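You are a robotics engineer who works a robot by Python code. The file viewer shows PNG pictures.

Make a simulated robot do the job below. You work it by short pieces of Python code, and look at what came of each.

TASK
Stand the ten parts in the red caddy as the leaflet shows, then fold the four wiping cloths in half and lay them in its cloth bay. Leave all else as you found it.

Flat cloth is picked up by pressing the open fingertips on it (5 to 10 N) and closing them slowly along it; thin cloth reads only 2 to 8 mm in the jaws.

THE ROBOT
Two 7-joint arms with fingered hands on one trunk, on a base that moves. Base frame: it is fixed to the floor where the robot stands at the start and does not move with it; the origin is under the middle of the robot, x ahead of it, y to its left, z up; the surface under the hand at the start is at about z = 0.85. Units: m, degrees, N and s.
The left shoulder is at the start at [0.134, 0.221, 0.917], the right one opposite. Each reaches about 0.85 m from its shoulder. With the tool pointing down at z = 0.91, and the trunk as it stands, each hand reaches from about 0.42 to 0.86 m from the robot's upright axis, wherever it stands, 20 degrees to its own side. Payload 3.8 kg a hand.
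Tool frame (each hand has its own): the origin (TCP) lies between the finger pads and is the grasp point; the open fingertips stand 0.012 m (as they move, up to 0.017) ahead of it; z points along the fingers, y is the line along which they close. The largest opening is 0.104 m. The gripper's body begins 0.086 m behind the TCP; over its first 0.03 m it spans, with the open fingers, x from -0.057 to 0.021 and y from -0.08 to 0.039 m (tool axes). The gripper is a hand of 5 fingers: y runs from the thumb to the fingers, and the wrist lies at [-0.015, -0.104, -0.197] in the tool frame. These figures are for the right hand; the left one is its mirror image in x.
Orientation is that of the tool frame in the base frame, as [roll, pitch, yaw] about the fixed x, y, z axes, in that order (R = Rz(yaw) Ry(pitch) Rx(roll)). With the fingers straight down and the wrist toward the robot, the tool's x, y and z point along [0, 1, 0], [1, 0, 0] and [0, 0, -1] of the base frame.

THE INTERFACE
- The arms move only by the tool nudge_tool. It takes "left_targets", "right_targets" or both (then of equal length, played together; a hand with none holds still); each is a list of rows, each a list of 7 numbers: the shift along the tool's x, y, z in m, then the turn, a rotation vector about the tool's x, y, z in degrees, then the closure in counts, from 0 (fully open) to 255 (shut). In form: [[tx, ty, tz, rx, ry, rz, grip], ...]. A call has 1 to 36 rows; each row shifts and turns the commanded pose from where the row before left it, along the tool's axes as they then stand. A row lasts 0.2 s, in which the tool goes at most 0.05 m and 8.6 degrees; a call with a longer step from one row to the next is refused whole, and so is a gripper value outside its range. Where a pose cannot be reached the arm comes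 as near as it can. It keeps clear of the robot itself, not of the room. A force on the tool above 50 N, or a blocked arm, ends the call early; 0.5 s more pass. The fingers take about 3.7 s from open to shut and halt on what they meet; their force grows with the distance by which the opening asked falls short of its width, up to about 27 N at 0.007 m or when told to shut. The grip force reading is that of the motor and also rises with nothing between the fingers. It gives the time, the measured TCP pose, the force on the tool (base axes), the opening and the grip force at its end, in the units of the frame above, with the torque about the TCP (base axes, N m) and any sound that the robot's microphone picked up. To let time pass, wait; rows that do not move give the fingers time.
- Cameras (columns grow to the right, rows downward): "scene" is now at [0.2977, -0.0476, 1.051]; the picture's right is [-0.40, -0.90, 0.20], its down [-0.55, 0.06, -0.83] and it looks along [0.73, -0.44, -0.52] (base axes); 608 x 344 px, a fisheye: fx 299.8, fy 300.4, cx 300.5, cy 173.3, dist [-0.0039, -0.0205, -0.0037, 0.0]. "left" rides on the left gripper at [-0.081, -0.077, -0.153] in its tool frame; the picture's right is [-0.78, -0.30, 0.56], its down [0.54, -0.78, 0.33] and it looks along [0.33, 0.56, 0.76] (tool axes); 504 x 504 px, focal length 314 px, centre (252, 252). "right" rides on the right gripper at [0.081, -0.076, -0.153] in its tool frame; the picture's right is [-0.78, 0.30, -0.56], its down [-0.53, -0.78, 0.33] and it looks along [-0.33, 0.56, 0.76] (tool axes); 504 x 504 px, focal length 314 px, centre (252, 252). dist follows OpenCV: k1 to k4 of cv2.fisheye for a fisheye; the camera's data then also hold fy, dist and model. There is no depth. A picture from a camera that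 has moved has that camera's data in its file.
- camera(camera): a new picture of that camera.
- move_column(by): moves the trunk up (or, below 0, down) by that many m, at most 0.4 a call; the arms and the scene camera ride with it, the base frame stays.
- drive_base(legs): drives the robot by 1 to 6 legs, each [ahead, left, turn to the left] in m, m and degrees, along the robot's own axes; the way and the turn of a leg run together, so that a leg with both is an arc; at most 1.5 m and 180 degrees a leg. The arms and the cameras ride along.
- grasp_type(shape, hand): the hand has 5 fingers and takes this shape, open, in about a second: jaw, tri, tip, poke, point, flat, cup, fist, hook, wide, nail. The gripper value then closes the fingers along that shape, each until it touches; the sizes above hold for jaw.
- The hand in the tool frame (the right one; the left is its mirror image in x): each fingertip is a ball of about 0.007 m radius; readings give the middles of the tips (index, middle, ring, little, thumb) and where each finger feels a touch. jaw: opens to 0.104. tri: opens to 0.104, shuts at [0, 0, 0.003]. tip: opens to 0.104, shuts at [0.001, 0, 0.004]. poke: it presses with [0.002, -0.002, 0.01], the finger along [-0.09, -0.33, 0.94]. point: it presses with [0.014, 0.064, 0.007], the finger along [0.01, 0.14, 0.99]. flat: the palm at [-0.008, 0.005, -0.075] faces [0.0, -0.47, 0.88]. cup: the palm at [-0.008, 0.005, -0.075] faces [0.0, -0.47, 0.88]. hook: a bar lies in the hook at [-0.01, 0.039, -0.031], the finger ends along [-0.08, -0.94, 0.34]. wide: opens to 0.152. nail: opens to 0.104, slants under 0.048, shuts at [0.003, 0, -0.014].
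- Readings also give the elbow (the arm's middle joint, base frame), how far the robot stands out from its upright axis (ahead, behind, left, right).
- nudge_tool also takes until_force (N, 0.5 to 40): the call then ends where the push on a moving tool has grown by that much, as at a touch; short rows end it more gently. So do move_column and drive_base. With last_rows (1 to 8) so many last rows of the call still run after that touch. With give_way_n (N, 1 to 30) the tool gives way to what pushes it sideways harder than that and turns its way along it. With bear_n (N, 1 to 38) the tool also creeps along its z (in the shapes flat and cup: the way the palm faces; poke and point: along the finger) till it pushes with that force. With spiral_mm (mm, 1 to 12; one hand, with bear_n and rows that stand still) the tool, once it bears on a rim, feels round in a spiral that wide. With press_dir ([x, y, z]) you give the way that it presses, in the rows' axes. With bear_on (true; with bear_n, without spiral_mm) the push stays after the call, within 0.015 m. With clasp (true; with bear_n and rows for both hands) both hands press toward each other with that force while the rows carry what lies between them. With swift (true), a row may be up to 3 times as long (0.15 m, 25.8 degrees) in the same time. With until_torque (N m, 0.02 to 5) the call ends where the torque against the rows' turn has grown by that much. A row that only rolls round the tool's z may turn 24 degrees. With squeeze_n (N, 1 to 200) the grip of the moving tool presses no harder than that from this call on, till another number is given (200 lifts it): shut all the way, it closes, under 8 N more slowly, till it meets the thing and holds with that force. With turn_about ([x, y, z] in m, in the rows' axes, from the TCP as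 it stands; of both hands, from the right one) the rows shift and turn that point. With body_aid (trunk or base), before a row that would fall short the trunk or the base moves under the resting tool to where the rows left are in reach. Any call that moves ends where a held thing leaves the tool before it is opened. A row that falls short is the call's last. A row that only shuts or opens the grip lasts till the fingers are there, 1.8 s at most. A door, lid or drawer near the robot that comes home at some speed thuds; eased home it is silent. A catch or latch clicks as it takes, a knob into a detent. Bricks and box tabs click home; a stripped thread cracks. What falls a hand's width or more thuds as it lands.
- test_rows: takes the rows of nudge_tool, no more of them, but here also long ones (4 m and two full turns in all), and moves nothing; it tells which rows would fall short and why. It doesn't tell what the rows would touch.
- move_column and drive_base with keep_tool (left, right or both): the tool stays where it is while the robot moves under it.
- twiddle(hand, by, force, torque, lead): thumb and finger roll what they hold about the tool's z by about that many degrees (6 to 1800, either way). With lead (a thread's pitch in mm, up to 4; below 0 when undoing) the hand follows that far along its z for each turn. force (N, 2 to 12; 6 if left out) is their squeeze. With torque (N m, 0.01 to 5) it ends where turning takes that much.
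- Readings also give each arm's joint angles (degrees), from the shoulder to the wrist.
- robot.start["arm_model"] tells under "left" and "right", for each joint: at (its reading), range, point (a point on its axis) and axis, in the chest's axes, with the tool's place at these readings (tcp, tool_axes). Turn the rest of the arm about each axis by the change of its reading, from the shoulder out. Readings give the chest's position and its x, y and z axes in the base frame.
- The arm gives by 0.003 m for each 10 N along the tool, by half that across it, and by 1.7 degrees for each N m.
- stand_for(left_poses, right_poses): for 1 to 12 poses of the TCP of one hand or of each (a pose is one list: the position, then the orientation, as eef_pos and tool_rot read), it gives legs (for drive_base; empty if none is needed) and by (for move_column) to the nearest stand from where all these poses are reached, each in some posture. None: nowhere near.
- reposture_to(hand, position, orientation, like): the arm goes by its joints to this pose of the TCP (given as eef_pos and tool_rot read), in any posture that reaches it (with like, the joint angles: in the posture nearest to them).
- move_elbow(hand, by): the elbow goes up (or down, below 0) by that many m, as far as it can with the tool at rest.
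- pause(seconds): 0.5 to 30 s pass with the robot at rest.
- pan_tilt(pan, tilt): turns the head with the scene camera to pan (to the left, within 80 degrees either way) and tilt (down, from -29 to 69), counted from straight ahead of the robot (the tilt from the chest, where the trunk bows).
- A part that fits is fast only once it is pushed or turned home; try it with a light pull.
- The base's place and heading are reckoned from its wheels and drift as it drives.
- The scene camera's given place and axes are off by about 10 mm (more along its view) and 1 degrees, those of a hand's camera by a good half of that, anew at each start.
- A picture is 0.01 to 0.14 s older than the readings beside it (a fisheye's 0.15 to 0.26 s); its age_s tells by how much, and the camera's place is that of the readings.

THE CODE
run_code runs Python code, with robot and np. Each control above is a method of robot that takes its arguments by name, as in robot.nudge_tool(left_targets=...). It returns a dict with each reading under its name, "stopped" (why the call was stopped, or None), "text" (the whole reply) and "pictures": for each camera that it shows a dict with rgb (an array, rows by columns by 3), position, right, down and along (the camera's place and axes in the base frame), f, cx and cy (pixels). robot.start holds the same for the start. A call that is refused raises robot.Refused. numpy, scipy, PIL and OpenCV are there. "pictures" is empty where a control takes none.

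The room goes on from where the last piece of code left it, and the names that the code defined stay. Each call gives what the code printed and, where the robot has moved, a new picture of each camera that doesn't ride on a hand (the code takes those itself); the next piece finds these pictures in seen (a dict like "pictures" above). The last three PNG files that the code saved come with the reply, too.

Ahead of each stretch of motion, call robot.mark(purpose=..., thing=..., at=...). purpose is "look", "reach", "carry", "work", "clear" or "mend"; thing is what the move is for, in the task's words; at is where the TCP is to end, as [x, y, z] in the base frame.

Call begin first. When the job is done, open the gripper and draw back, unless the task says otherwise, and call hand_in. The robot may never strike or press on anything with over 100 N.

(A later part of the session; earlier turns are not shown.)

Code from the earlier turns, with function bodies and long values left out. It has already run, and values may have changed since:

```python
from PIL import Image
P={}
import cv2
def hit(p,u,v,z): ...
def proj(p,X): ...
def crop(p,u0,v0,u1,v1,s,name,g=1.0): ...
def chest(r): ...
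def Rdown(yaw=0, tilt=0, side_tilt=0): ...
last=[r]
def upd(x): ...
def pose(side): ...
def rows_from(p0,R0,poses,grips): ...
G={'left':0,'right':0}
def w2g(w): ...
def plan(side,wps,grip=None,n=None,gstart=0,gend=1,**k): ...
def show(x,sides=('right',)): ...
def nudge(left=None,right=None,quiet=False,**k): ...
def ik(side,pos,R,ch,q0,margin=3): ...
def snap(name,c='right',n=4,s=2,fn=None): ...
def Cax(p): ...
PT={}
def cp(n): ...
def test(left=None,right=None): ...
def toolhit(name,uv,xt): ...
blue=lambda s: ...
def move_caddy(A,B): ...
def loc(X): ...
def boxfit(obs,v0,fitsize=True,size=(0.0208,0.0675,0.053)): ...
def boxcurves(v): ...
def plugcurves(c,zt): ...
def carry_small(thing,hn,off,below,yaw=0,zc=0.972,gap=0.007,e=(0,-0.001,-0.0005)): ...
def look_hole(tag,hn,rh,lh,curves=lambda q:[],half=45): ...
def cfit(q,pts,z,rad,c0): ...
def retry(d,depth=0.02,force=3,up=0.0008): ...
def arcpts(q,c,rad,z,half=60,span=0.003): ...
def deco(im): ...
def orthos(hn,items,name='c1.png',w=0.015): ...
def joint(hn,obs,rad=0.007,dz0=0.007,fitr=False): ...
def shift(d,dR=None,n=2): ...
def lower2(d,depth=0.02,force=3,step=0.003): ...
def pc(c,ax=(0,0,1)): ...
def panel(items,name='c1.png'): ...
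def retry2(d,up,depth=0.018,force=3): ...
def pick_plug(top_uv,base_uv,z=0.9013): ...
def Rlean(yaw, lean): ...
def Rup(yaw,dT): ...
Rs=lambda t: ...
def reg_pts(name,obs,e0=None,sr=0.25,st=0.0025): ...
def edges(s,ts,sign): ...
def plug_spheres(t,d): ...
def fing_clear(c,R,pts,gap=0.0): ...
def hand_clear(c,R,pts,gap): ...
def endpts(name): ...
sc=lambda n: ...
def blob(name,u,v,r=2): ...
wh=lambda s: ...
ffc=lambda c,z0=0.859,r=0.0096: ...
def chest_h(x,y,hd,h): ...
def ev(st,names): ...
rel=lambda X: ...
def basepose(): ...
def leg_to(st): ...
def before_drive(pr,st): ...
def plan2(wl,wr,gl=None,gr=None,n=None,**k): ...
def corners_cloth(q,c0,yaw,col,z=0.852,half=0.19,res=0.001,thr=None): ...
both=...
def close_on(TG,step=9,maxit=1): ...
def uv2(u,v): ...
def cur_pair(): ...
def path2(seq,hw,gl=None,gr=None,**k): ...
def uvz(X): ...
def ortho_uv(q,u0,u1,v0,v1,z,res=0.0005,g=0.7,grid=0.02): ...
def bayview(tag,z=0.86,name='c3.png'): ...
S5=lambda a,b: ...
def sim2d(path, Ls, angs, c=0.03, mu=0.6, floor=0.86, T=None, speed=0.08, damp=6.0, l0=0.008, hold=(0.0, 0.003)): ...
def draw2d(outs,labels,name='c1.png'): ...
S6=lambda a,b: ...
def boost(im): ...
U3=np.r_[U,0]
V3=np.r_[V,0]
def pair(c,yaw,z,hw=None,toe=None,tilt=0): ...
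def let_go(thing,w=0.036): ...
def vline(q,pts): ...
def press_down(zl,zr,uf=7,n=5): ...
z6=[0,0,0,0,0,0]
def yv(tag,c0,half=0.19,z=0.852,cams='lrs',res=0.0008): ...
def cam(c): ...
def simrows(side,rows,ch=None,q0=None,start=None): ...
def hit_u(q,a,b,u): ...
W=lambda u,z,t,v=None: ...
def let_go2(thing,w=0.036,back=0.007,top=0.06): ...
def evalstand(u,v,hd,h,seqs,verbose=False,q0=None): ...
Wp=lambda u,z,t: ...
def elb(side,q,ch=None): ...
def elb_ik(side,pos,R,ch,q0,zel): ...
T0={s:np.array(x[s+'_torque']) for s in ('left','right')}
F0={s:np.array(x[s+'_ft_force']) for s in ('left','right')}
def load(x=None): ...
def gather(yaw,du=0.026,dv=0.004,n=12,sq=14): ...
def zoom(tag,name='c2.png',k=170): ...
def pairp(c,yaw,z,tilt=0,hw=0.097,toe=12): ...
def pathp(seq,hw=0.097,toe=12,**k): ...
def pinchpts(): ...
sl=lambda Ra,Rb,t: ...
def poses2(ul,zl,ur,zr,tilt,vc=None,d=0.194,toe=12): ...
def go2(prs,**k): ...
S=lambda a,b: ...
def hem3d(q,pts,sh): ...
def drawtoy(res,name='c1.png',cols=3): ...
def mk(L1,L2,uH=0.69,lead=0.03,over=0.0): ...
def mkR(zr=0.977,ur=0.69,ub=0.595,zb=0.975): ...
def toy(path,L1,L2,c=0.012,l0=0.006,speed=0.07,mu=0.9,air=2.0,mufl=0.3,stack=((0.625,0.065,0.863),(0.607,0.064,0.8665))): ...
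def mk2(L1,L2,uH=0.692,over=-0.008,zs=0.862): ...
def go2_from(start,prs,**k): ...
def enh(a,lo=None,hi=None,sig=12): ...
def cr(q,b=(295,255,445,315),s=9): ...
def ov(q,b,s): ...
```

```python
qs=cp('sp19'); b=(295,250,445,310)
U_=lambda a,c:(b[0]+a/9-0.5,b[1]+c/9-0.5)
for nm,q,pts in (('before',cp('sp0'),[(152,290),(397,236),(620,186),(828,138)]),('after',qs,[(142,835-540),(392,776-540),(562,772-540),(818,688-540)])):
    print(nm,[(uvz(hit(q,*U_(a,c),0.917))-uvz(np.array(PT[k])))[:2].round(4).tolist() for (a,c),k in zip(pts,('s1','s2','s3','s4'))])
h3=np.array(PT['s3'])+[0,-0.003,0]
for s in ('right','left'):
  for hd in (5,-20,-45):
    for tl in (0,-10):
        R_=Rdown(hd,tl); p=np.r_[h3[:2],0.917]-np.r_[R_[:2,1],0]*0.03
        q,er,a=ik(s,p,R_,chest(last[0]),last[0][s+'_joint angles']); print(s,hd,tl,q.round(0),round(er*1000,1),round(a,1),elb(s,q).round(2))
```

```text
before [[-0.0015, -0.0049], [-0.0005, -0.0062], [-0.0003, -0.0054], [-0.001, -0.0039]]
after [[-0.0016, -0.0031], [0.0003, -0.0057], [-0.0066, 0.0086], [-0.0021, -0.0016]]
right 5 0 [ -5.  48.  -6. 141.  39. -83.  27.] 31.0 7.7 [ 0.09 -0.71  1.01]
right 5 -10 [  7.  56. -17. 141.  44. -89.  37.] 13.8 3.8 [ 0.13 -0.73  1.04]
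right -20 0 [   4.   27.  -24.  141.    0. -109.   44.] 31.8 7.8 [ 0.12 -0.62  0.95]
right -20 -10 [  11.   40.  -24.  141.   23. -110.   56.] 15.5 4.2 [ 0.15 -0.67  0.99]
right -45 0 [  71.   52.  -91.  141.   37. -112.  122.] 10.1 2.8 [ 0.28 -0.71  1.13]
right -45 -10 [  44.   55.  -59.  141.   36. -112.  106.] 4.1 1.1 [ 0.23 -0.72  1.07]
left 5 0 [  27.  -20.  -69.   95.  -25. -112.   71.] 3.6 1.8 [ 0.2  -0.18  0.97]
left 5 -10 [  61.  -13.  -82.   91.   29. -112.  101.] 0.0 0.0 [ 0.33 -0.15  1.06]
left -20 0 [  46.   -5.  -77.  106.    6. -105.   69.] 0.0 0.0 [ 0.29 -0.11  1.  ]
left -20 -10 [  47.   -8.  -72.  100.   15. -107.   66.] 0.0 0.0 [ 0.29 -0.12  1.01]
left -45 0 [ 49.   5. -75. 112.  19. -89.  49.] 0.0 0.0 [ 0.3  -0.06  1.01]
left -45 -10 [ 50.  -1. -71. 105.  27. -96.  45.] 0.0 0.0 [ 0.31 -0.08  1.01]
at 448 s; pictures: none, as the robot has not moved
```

```python
top3=np.r_[h3[:2],0.917]+U3*(-0.0055)+V3*0.0125
Rf=Rdown(-50,0); fw=np.r_[Rf[:2,1],0]
pS=top3-fw*0.024; pS[2]=0.945
gs=w2g(0.003)
p0,R0=pose('left')
wp=[(np.r_[uv2(0.53,-0.412),0.988],Rdown(-26,2)),(np.r_[uv2(0.43,-0.425),0.985],Rdown(-44,0)),(pS,Rf)]
L=plan('left',wp,grip=gs,vmax=0.028,gend=0.6); print(len(L),uvz(pS).round(3))
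qq=simrows('left',L); print(qq[-1].round(0),min(elb('left',a[:7])[2] for a in qq).round(3))
robot.mark(purpose='mend',thing='third spark plug',at=(top3-fw*0.004).tolist())
if test(L,None):
    x=nudge(L,None); print(x['left_fingertips'],uvz(np.array(x['left_elbow'])).round(3))
    snap('lq0','left',n=6,s=2,fn='c1.png'); snap('sq0','scene',n=6,s=0); crop(P['sq0'],255,170,455,330,5,'c2.png',g=0.8)
```

```text
11 [ 0.388 -0.434  0.945]
[ 50.   6. -71. 116.  24. -91.  43.   0.   0.] 1.012
TEST: every row is in reach
t 450.5 stopped: None
left [0.3282, -0.4799, 0.9458] [179.8, 0.0, 40.1] F [-0.2, -0.3, -0.6] T [0.01, -0.04, 0.01] w 0.0031 gf 0.1 q [49.2, 6.1, -70.6, 115.9, 23.3, -90.7, 42.6]
  left joints allow a turn about the tool's z of : [170.0, -40.0]
  stops so far : 1
[[-0.0087, 0.0079, 0.0046], [0.0092, 0.0078, 0.0034], [0.0256, -0.0073, -0.0568], [0.037, -0.008, -0.062], [-0.0008, -0.0095, 0.0027]] [ 0.307 -0.05   1.011]
at 450 s; pictures: scene, c1.png, c2.png
```

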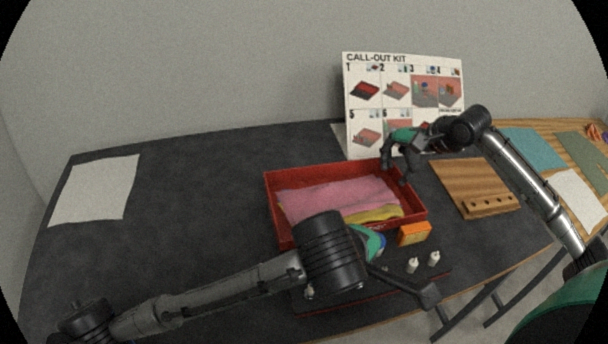

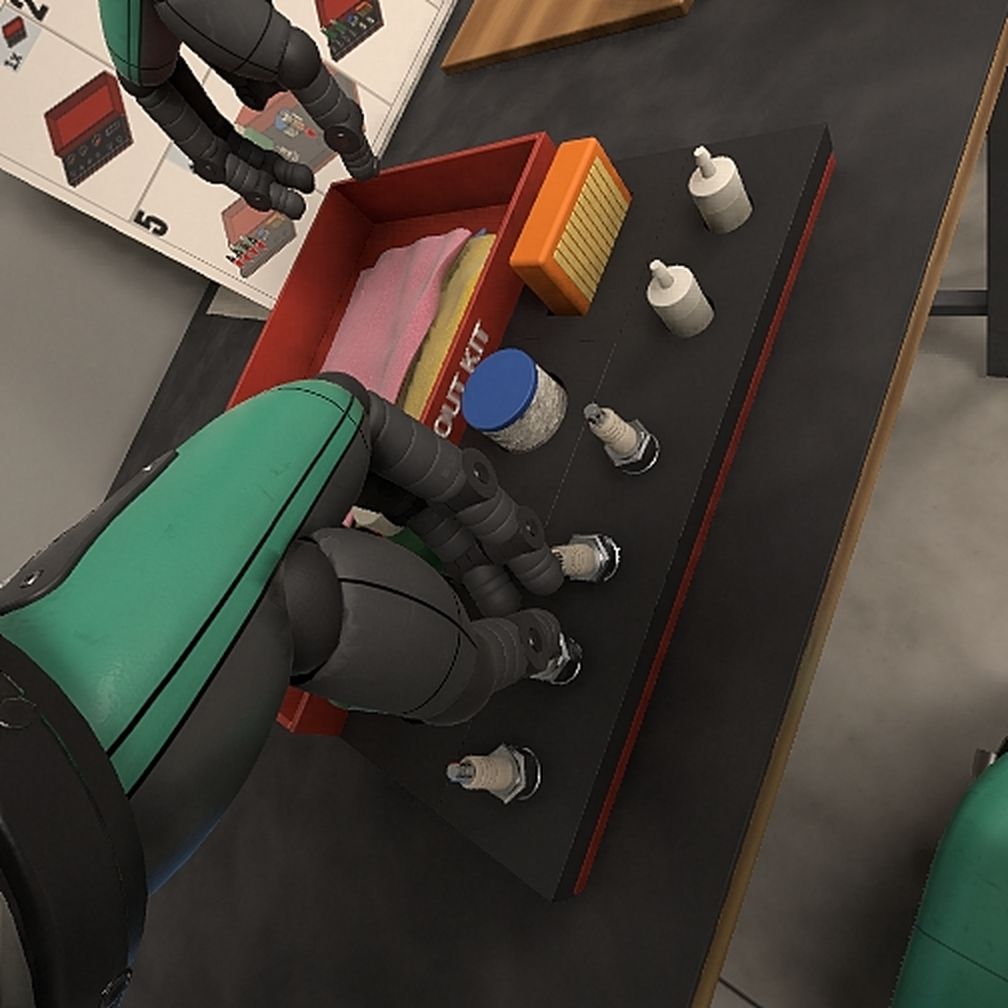

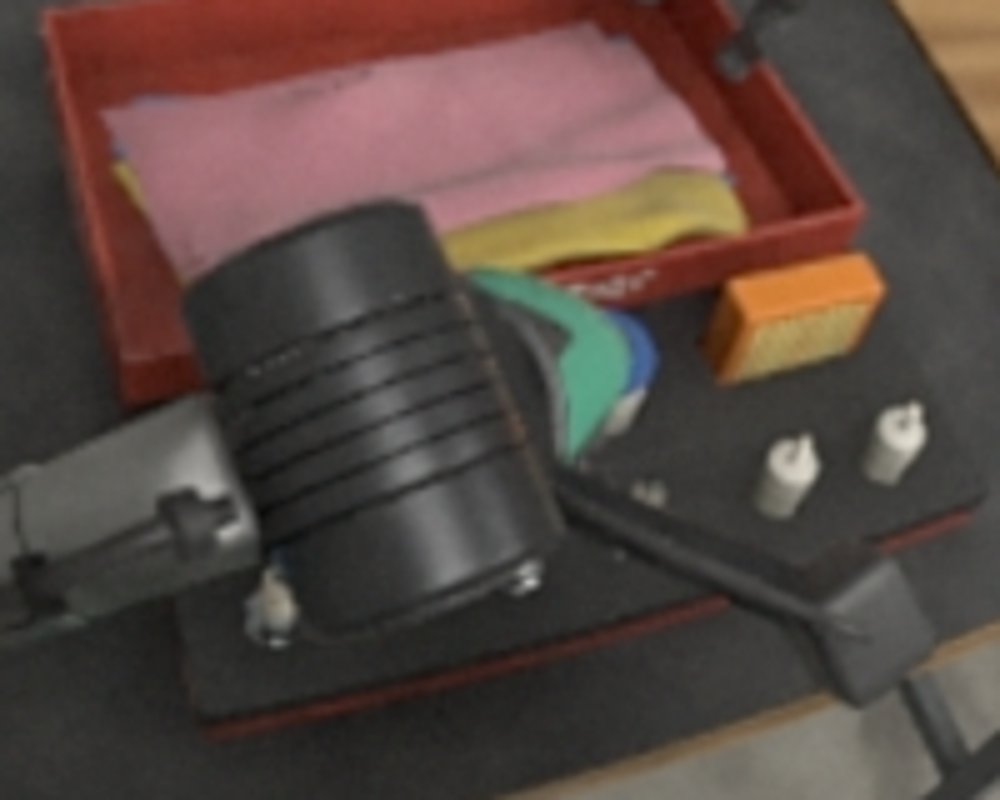

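```python
q=cp('lq0'); b=(205,180,345,420); s=5
def ov2(q,b,s):
    im=np.ascontiguousarray(cr(q,b,s))
    for k in ('s1','s2','s3','s4'):
        h=np.array(PT[k])+[0,-0.003,0]; pts=[]
        for z in (0.877,0.90,0.917):
            uv=proj(q,np.r_[h[:2],z]); pts.append((int((uv[0]-b[0]+0.5)*s),int((uv[1]-b[1]+0.5)*s)))
        cv2.line(im,pts[0],pts[2],(0,255,255),1)
        for p in pts: cv2.circle(im,p,3,(255,0,0),-1)
    uv=proj(q,top3); cv2.circle(im,(int((uv[0]-b[0]+0.5)*s),int((uv[1]-b[1]+0.5)*s)),5,(0,255,0),1)
    return im
Image.fromarray(ov2(q,b,s)).save('c1.png')
```

```text
at 450 s; pictures: c1.png
```

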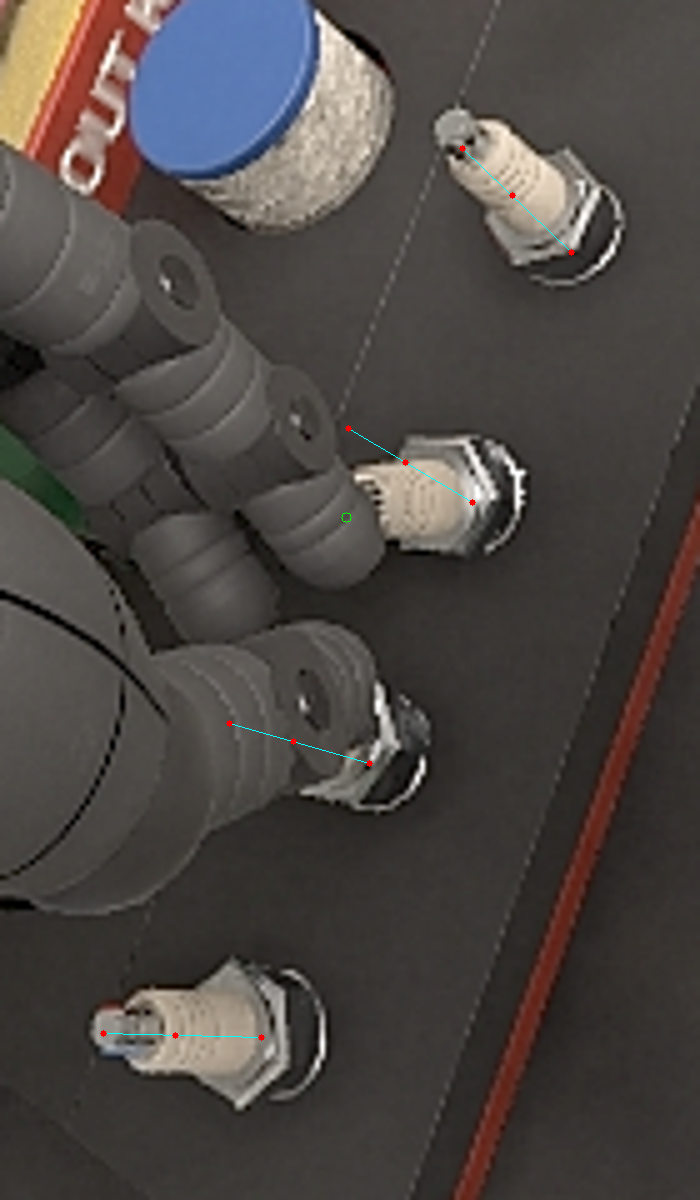

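```python
p0,R0=pose('left')
top3=top3+V3*(-0.001)
tgt=np.r_[h3[:2],0.917]+U3*0.0003+V3*(-0.001)
pa=top3-fw*0.0225; pa[2]=0.914; pb=top3-fw*0.0165; pb[2]=0.914; pc=tgt-fw*0.0160; pc[2]=0.914
ps=[(p0+(pa-p0)*f,Rf) for f in (0.15,0.45,0.75,0.93)]+[(pa+(pb-pa)*f,Rf) for f in (0.3,0.7,1)]+[(pb+(pc-pb)*f,Rf) for f in (0.2,0.4,0.6,0.8,0.93,1)]
L=rows_from(p0,R0,ps,[gs]*len(ps)); print(uvz(pa).round(4),uvz(pc).round(4))
if test(L,None):
    x=nudge(L,None,until_force=5); print(x['left_fingertips'],uvz(pose('left')[0]).round(4))
    snap('lq1','left',n=6,s=0); Image.fromarray(ov2(cp('lq1'),(205,180,365,420),5)).save('c1.png')
```

```text
[ 0.389  -0.4357  0.914 ] [ 0.3995 -0.4525  0.914 ]
TEST: every row is in reach
t 453.9 stopped: None
left [0.3364, -0.5009, 0.9136] [-179.8, 0.1, 39.8] F [0.2, 1.6, -0.2] T [-0.1, -0.02, -0.01] w 0.0031 gf 0.1 q [48.5, 4.3, -73.2, 108.8, 21.7, -84.9, 42.1]
  left_touch : [[-0.0043, 0.0181, -0.0092], [0.0019, 0.0209, -0.0059], None, None, None]
  left joints allow a turn about the tool's z of : [140.0, -50.0]
  stops so far : 1
[[-0.0087, 0.0079, 0.0046], [0.0087, 0.0082, 0.0037], [0.0256, -0.0073, -0.0568], [0.037, -0.008, -0.062], [-0.0008, -0.0095, 0.0027]] [ 0.3989 -0.4527  0.9136]
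at 454 s; pictures: scene, c1.png
```

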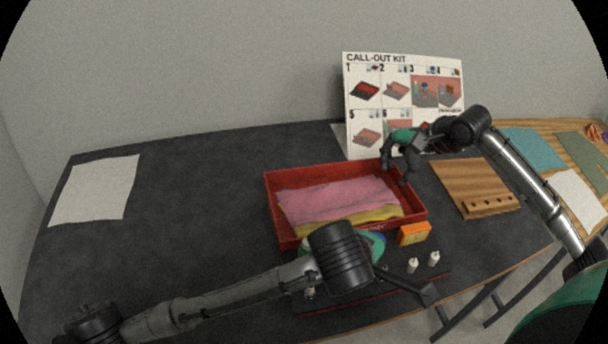

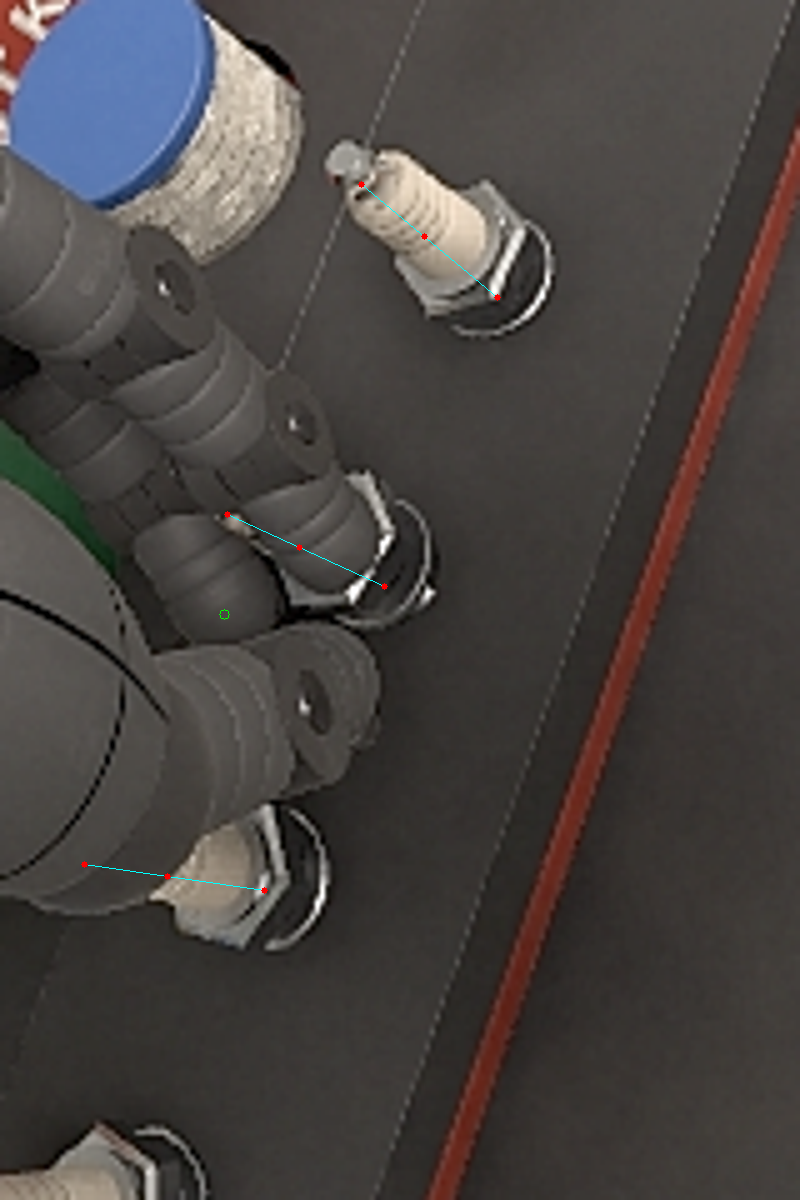

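```python
p0,R0=pose('left')
pe=np.r_[uv2(0.385,-0.415),0.975]
ps=[(p0-fw*0.003+[0,0,0.001],R0),(p0-fw*0.008+[0,0,0.006],R0),(p0-fw*0.012+[0,0,0.02],R0),(p0+(pe-p0)*0.65,R0),(p0+(pe-p0)*0.9,R0),(pe,R0)]
robot.mark(purpose='clear',thing='third spark plug',at=pe.tolist())
x=nudge(rows_from(p0,R0,ps,[gs]*len(ps)),None)
snap('lq2','left',n=8,s=0); Image.fromarray(ov2(cp('lq2'),(225,150,365,370),5)).save('c1.png')
```

```text
t 455.5 stopped: None
left [0.3278, -0.4621, 0.9752] [-179.9, 0.1, 39.8] F [-0.3, 0.1, -0.6] T [-0.04, -0.05, 0.0] w 0.0034 gf 0.1 q [50.7, 7.4, -67.2, 120.3, 27.0, -95.1, 41.9]
  left joints allow a turn about the tool's z of : [200.0, -30.0]
  stops so far : 1
at 456 s; pictures: scene, c1.png
```

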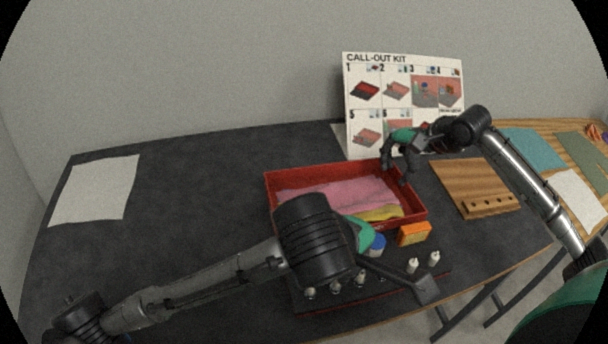

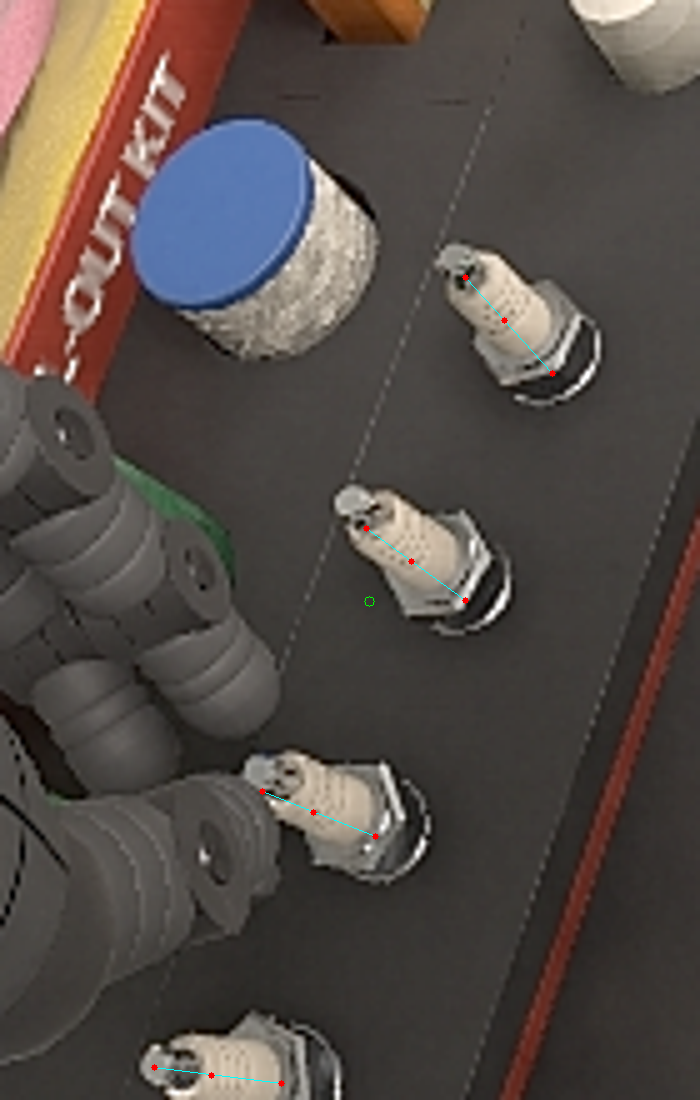

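```python
cw=np.array([0.8205,0.049]); yw=-7.3
stW=np.r_[uv2(0.064,0.065),-7.5]; lg=leg_to(stW); print(stW,lg)
robot.mark(purpose='reach',thing='white wiping cloth',at=pair(cw,yw,0.862)['right'][0].tolist())
x=upd(robot.drive_base(legs=[lg])); show(x,('left','right')); print(basepose(),uvz(np.r_[basepose()[:2],0]),x['stands out'])
g68=w2g(0.068)
pr=pair(cw-U3[:2]*0.012,yw,1.02,hw=0.102,tilt=15)
pl,Rl=pose('left'); prr,Rr=pose('right')
wl=[(pl+(pr['left'][0]-pl)*np.array([0.45,0.6,0.7]),Rdown(-28,8)),pr['left']]; wr=[(prr+(pr['right'][0]-prr)*np.array([0.5,0.45,0.7]),Rdown(4,10)),pr['right']]
L,R=plan2(wl,wr,gl=g68,gr=g68,vmax=0.042); print(len(L))
ql_,qr_=simrows('left',L),simrows('right',R); print(ql_[-1].round(0),qr_[-1].round(0),max(elb('left',a[:7])[1] for a in ql_).round(3))
b_=basepose(); chl=chest_h(b_[0],b_[1],b_[2],0.15)
for s,qq in (('left',ql_),('right',qr_)):
    q=qq[-1][:7]
    for p,R_ in ((pr[s][0]-[0,0,0.10],pr[s][1]),pair(cw,yw,0.858,hw=0.102,tilt=0.5)[s]):
        q,er,a=ik(s,p,R_,chl,q); print(s,q.round(0),round(er*1000,1),elb(s,q,chl).round(3))
ok=test(L,R)
```

```text
[ 0.0719  0.0561 -7.5   ] [0.0010307488066754109, 0.34096281955214525, -0.20000000000000018]
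t 458.0 stopped: None
left [0.3709, -0.1314, 0.9747] [-179.7, 0.1, 39.7] F [0.2, -0.2, -0.4] T [0.0, 0.02, -0.01] w 0.0034 gf 0.1 q [50.7, 7.3, -67.2, 120.3, 27.1, -95.1, 41.9]
right [0.5493, -0.3413, 0.9668] [176.0, -0.2, 94.9] F [-0.1, -0.1, -0.2] T [0.0, -0.01, -0.02] w 0.0347 gf 0.1 q [26.3, 62.5, -17.4, 108.1, 58.4, -63.7, 13.4]
  stops so far : 1
[ 0.0707  0.0503 -7.6   ] [0.0635 0.0591 0.    ] [0.59, 0.36, 0.35, 0.56]
18
[ 66.  26. -39.  65.  40. -56.  11.   0.   0.] [ 71.   2. -45.  53.  22. -58.  26.   0.   0.] 0.427
left [ 68.  32. -36.  81.  38. -64.  16.] 0.0 [0.364 0.418 0.965]
left [ 75.  23. -39.  60.  41. -69.   8.] 0.0 [0.394 0.375 0.984]
right [ 74.   7. -43.  71.  19. -68.  29.] 0.0 [ 0.404 -0.178  0.969]
right [ 81.  -3. -42.  44.  26. -67.  20.] 0.0 [ 0.416 -0.13   1.005]
TEST: every row is in reach
at 458 s; pictures: scene
```

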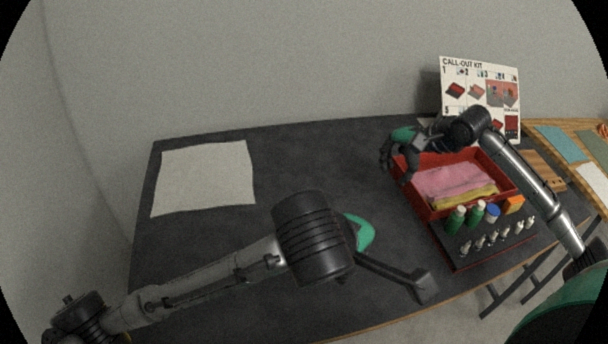

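```python
x=nudge(L,R); print([uvz(np.array(x[s+'_elbow'])).round(3) for s in ('left','right')],x['stands out'])
both('w0'); snap('sw0','scene',n=3,s=0)
for t in ('lw0','rw0','sw0'):
    print(t,{k:v.tolist() for k,v in corners_cloth(cp(t),cw,yw,'wh',thr=85)[0].items()})
Image.fromarray(yv('w0',cw)).save('c2.png')
```

```text
t 462.6 stopped: None
left [0.8217, 0.154, 1.0202] [164.9, -0.1, 71.8] F [0.3, 0.2, -0.6] T [-0.04, 0.0, -0.04] w 0.0669 gf 0.0 q [64.9, 25.3, -38.2, 65.1, 38.9, -57.0, 10.7]
right [0.7955, -0.0488, 1.0197] [164.9, 0.1, 93.8] F [-0.2, -0.2, -0.2] T [0.0, -0.04, -0.01] w 0.0678 gf 0.1 q [70.4, 2.1, -43.6, 53.3, 21.1, -58.1, 25.4]
  left joints allow a turn about the tool's z of : [50.0, -80.0]
  right joints allow a turn about the tool's z of : [50.0, -40.0]
  stops so far : 1
[array([0.342, 0.391, 1.099]), array([ 0.37 , -0.15 ,  1.113])] [0.8, 0.36, 0.41, 0.34]
lw0 {'BL': [0.9615, 0.166], 'BR': [0.9325, -0.093], 'FL': [0.7445, 0.192], 'FR': [0.8865, -0.086]}
rw0 {'BL': [0.9515, 0.165], 'BR': [0.9225, -0.088], 'FL': [0.8985, 0.165], 'FR': [0.7155, -0.062]}
sw0 {'BL': [0.9675, 0.167], 'BR': [0.9345, -0.09], 'FL': [0.7025, 0.199], 'FR': [0.6695, -0.056]}
at 463 s; pictures: scene, c1.png, c2.png
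```

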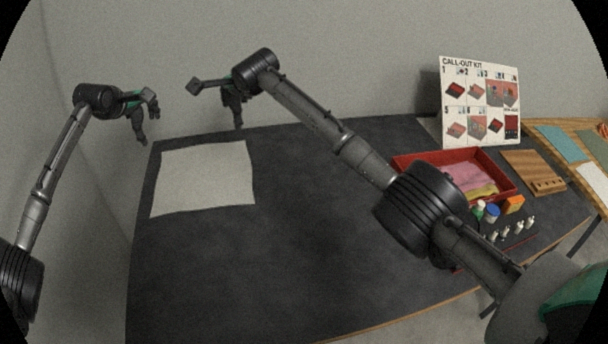

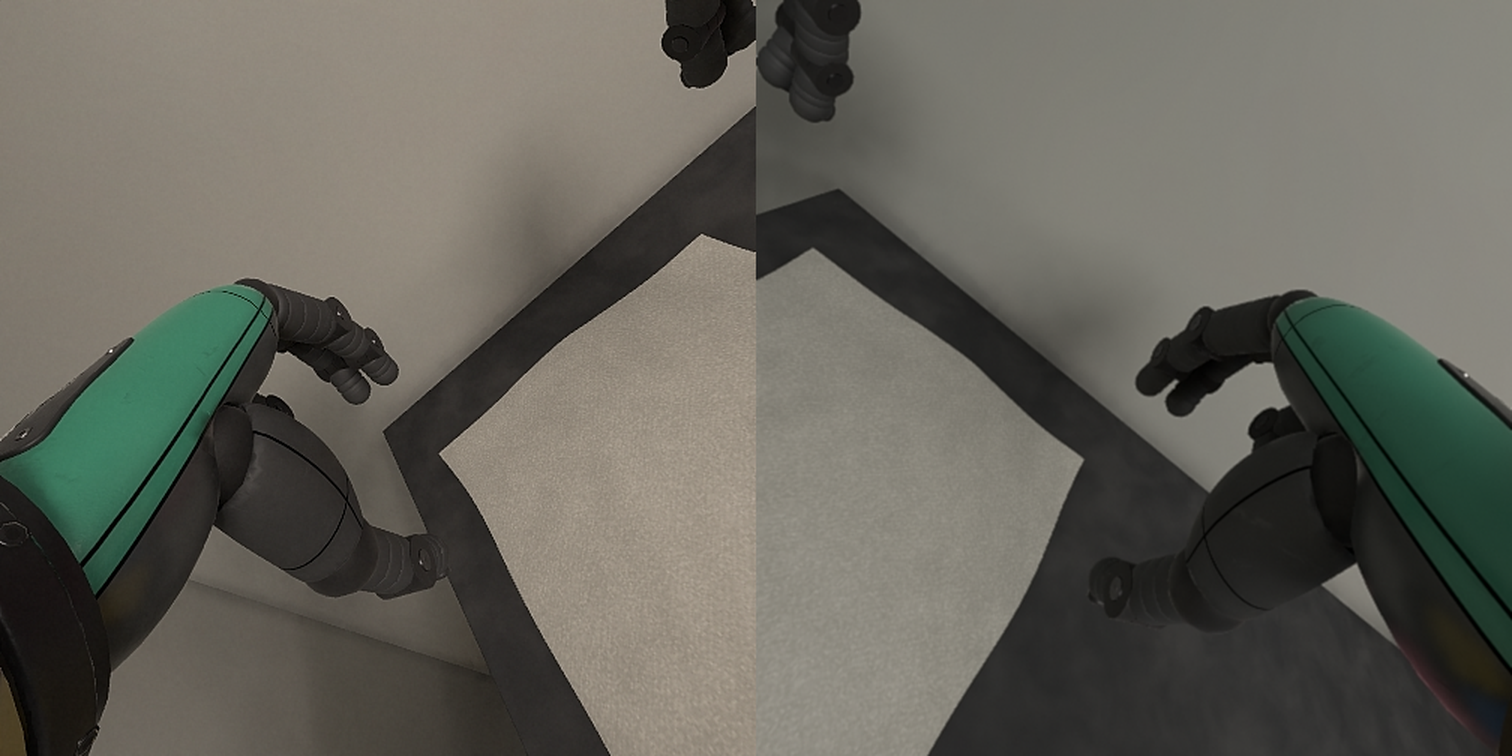

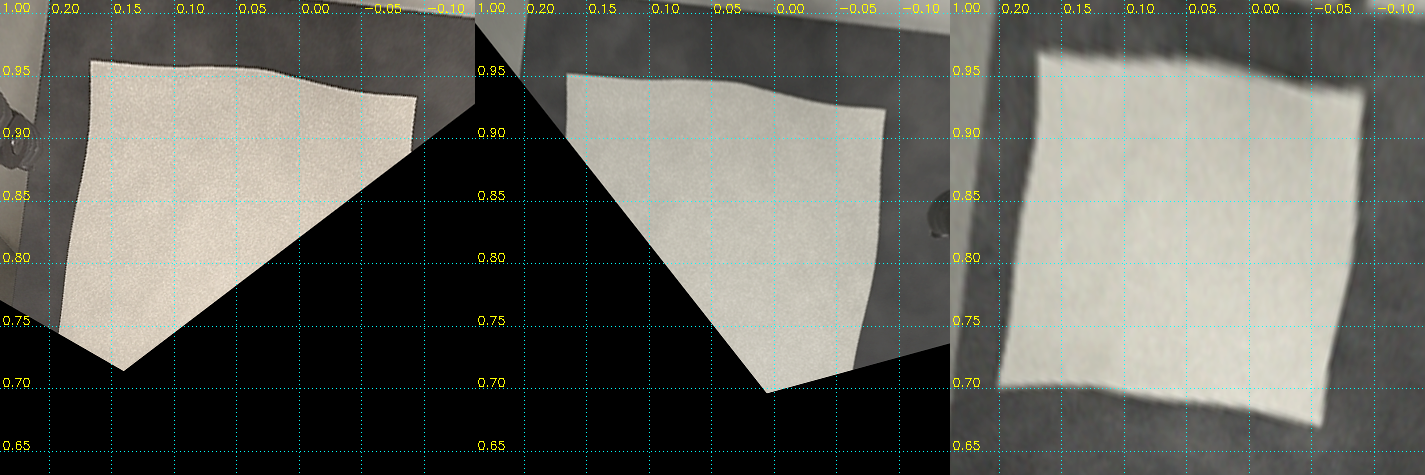

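```python
x=upd(robot.move_column(by=-0.10)); show(x,('left','right')); print([uvz(np.array(x[s+'_elbow'])).round(3) for s in ('left','right')],x['stands out'])
cw=np.array([0.817,0.0485]); yw=-7.9
if x['stopped'] is None:
    pr={'left':pair(cw,yw,0.873,hw=0.102,tilt=1.1)['left'],'right':pair(cw,yw,0.870,hw=0.102,tilt=0.1)['right']}
    L,R=plan2([(pr['left'][0]+[0,0,0.012],pr['left'][1]),pr['left']],[(pr['right'][0]+[0,0,0.012],pr['right'][1]),pr['right']],vmax=0.018,wmax=5,corner=0.006)
    if test(L,R):
        x=nudge(L,R); print([uvz(np.array(x[s+'_elbow'])).round(3) for s in ('left','right')])
        for s in ('left','right'): F0[s]=np.array(x[s+'_ft_force']); T0[s]=np.array(x[s+'_torque'])
        both('w1'); snap('sw1','scene',n=3,s=0); Image.fromarray(yv('w1',cw)).save('c2.png')
```

```text
t 464.4 stopped: None
left [0.8206, 0.154, 0.9231] [164.7, 0.0, 71.9] F [0.2, 0.2, -0.6] T [-0.05, -0.01, -0.03] w 0.0672 gf 0.0 q [61.9, 22.5, -24.3, 77.3, 30.3, -66.1, 8.1]
right [0.7945, -0.0487, 0.9224] [164.8, 0.0, 93.8] F [-0.2, -0.1, -0.4] T [0.0, -0.06, -0.03] w 0.0678 gf 0.1 q [66.1, -2.3, -28.4, 67.2, 8.1, -67.3, 18.6]
  stops so far : 1
[array([0.356, 0.383, 0.953]), array([ 0.38 , -0.134,  0.96 ])] [0.79, 0.36, 0.4, 0.34]
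TEST: every row is in reach
t 466.1 stopped: None
left [0.8314, 0.1494, 0.8701] [179.3, 0.0, 70.9] F [-0.1, 0.2, -0.3] T [-0.03, 0.0, -0.01] w 0.0672 gf 0.1 q [72.0, 15.7, -28.2, 54.3, 32.9, -70.1, 1.3]
right [0.8033, -0.0521, 0.8674] [-179.9, 0.0, 92.9] F [0.2, 0.1, 0.1] T [-0.02, 0.05, -0.01] w 0.0678 gf 0.0 q [80.5, -5.2, -37.9, 38.0, 23.1, -65.9, 18.2]
  left joints allow a turn about the tool's z of : [30.0, -70.0]
  right joints allow a turn about the tool's z of : [30.0, -30.0]
  stops so far : 1
[array([0.388, 0.348, 0.99 ]), array([ 0.406, -0.115,  1.026])]
at 466 s; pictures: scene, c1.png, c2.png
```

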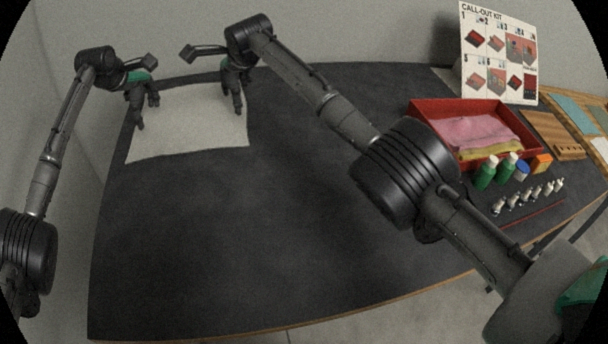

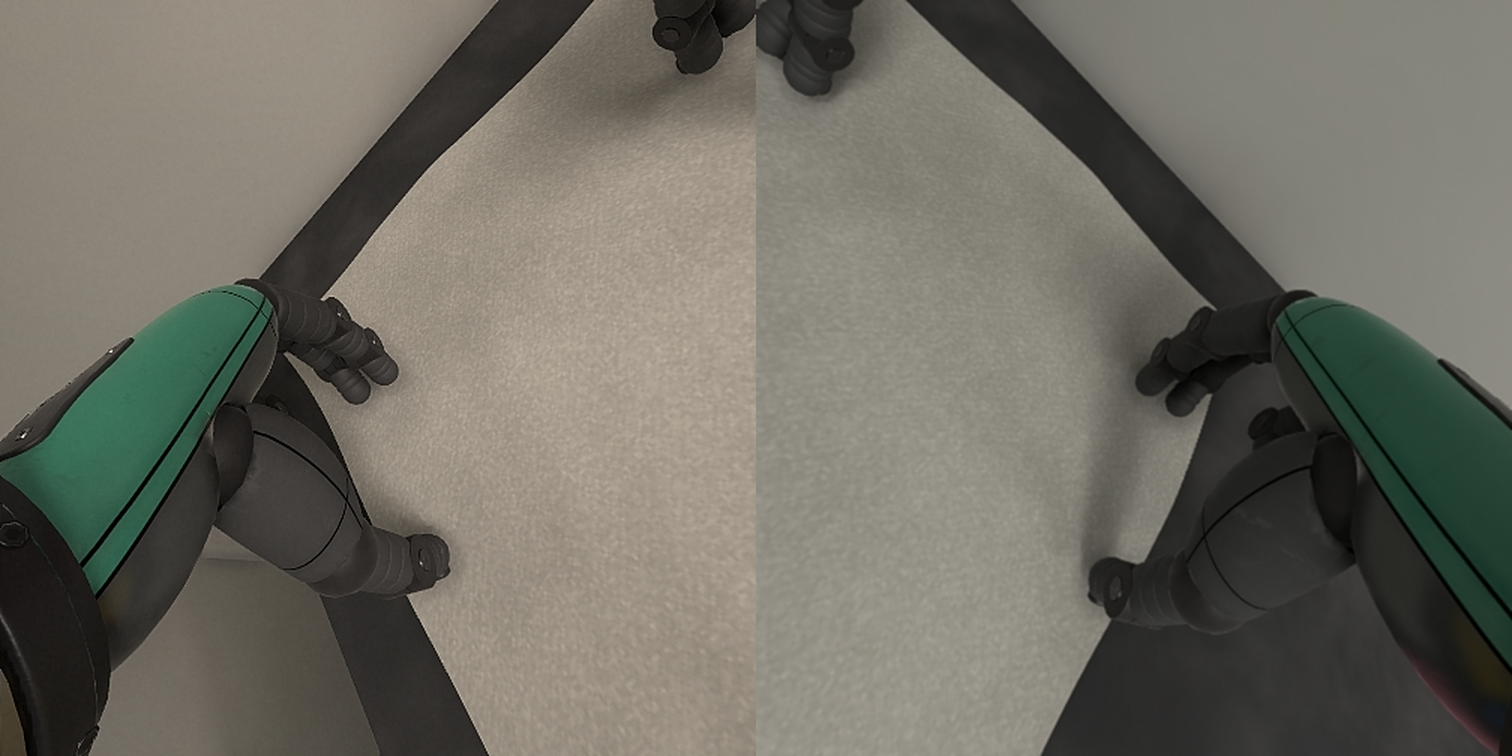

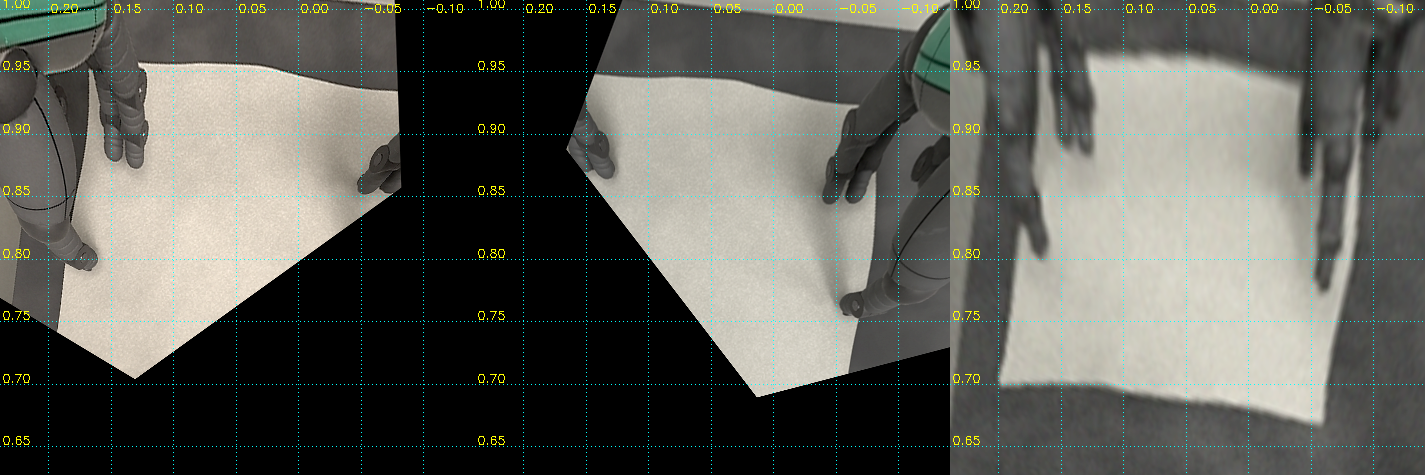

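```python
fr=np.diff([0,0.35,0.6,0.8,0.92,1.0])
L=[[0,0,float((pose('left')[0][2]-0.8605)*d),float(-0.35*d),0,0,G['left']] for d in fr]
R=[[0,0,float((pose('right')[0][2]-0.8565)*d),float(-0.2*d),0,0,G['right']] for d in fr]
x=nudge(L,R,until_force=11); load()
```

```text
t 467.6 stopped: None
left [0.8315, 0.1494, 0.8647] [178.8, -0.1, 70.9] F [0.8, 0.5, 6.5] T [0.08, 0.24, -0.04] w 0.07 gf 0.1 q [71.3, 15.8, -28.2, 54.7, 32.7, -69.2, 1.3]
right [0.803, -0.0527, 0.8594] [179.9, 0.1, 92.8] F [1.1, -0.9, 5.4] T [-0.03, 0.08, -0.02] w 0.0678 gf 0.1 q [82.0, -2.9, -46.4, 37.7, 30.2, -63.7, 21.0]
  left joints allow a turn about the tool's z of : [30.0, -70.0]
  right joints allow a turn about the tool's z of : [30.0, -20.0]
  stops so far : 1
left Fz 6.8 thumb share 0.99 z 0.8647 rot [178.8, -0.1, 70.9]
right Fz 5.3 thumb share 0.59 z 0.8594 rot [179.9, 0.1, 92.8]
at 468 s; pictures: scene
```

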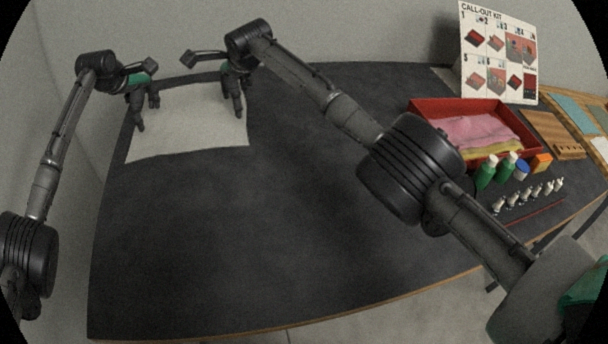

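```python
x=nudge([[0,0,0.0002,0.45,0,0,G['left']]],[[0,0,0.0011,-0.1,0,0,G['right']]]); load()
```

```text
t 468.3 stopped: None
left [0.83, 0.1495, 0.8642] [179.5, -0.1, 70.9] F [-1.8, 1.3, 5.4] T [0.02, 0.16, 0.0] w 0.0619 gf 2.4 q [71.7, 15.5, -28.3, 54.1, 32.7, -69.7, 1.2]
right [0.8029, -0.0528, 0.8595] [179.9, 0.1, 92.8] F [1.8, -1.1, 5.6] T [-0.02, 0.09, 0.0] w 0.0678 gf 0.1 q [82.8, -2.2, -49.2, 37.7, 32.7, -63.2, 21.9]
  left joints allow a turn about the tool's z of : [30.0, -70.0]
  right joints allow a turn about the tool's z of : [30.0, -30.0]
  stops so far : 1
left Fz 5.7 thumb share 0.83 z 0.8642 rot [179.5, -0.1, 70.9]
right Fz 5.5 thumb share 0.62 z 0.8595 rot [179.9, 0.1, 92.8]
at 468 s; pictures: scene
```

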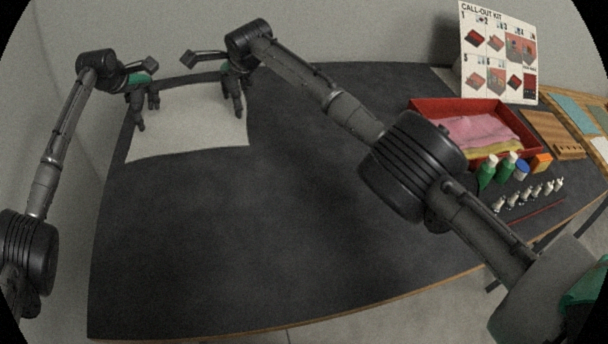

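```python
robot.mark(purpose='work',thing='white wiping cloth',at=(pose('right')[0]+[-0.004,0.003,0]).tolist())
g28=w2g(0.028); n=8
u_=np.array([np.cos(np.radians(yw)),np.sin(np.radians(yw)),0]); v_=np.array([-u_[1],u_[0],0]); rw={}
for s,sg,rot in (('left',-1,[0.12,0,0,0,-0.05,-0.05,-0.05,-0.05]),('right',1,[0,-0.04,-0.04,-0.04,-0.05,-0.05,-0.05,-0.05])):
    p0,R0=pose(s); d=R0.T@((-0.004*u_+sg*0.003*v_)/n)
    dz=[0.0006,0.0003,0.0002,0.0001,0,0,0,0]
    rw[s]=[[float(d[0]),float(d[1]),float(d[2]+dz[i]),rot[i],0,0,g28] for i in range(n)]+[z6+[g28]]
x=nudge(rw['left'],rw['right'],squeeze_n=14); load()
for s in ('left','right'): print(x[s+'_fingertips'])
both('w2'); snap('sw2','scene',n=3,s=0); Image.fromarray(np.vstack([yv('w1',cw),yv('w2',cw)])).save('c2.png')
```

```text
t 470.6 stopped: None
left [0.8283, 0.1473, 0.8641] [178.8, 0.0, 71.1] F [1.8, 1.6, 6.6] T [-0.07, -0.03, 0.03] w 0.0171 gf 0.7 q [70.6, 15.9, -28.2, 56.2, 32.3, -69.7, 2.3]
right [0.8, -0.0488, 0.8586] [179.5, 0.2, 93.1] F [1.9, -1.4, 6.4] T [0.03, 0.04, -0.01] w 0.0143 gf 1.3 q [81.7, -1.5, -49.5, 40.4, 32.1, -63.8, 22.8]
  left joints allow a turn about the tool's z of : [30.0, -70.0]
  right joints allow a turn about the tool's z of : [30.0, -30.0]
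  stops so far : 1
left Fz 6.9 thumb share 0.37 z 0.8641 rot [178.8, 0.0, 71.1]
right Fz 6.3 thumb share 0.54 z 0.8586 rot [179.5, 0.2, 93.1]
[[-0.0081, 0.0154, 0.004], [0.0085, 0.014, 0.0031], [0.0253, -0.0064, -0.0584], [0.0372, -0.0084, -0.065], [-0.0013, -0.0135, 0.0024]]
[[0.0081, 0.0038, 0.0037], [-0.0095, 0.0098, 0.0036], [-0.0248, -0.0044, -0.0631], [-0.037, -0.007, -0.0699], [0.0, -0.0153, 0.0012]]
at 471 s; pictures: scene, c1.png, c2.png
```

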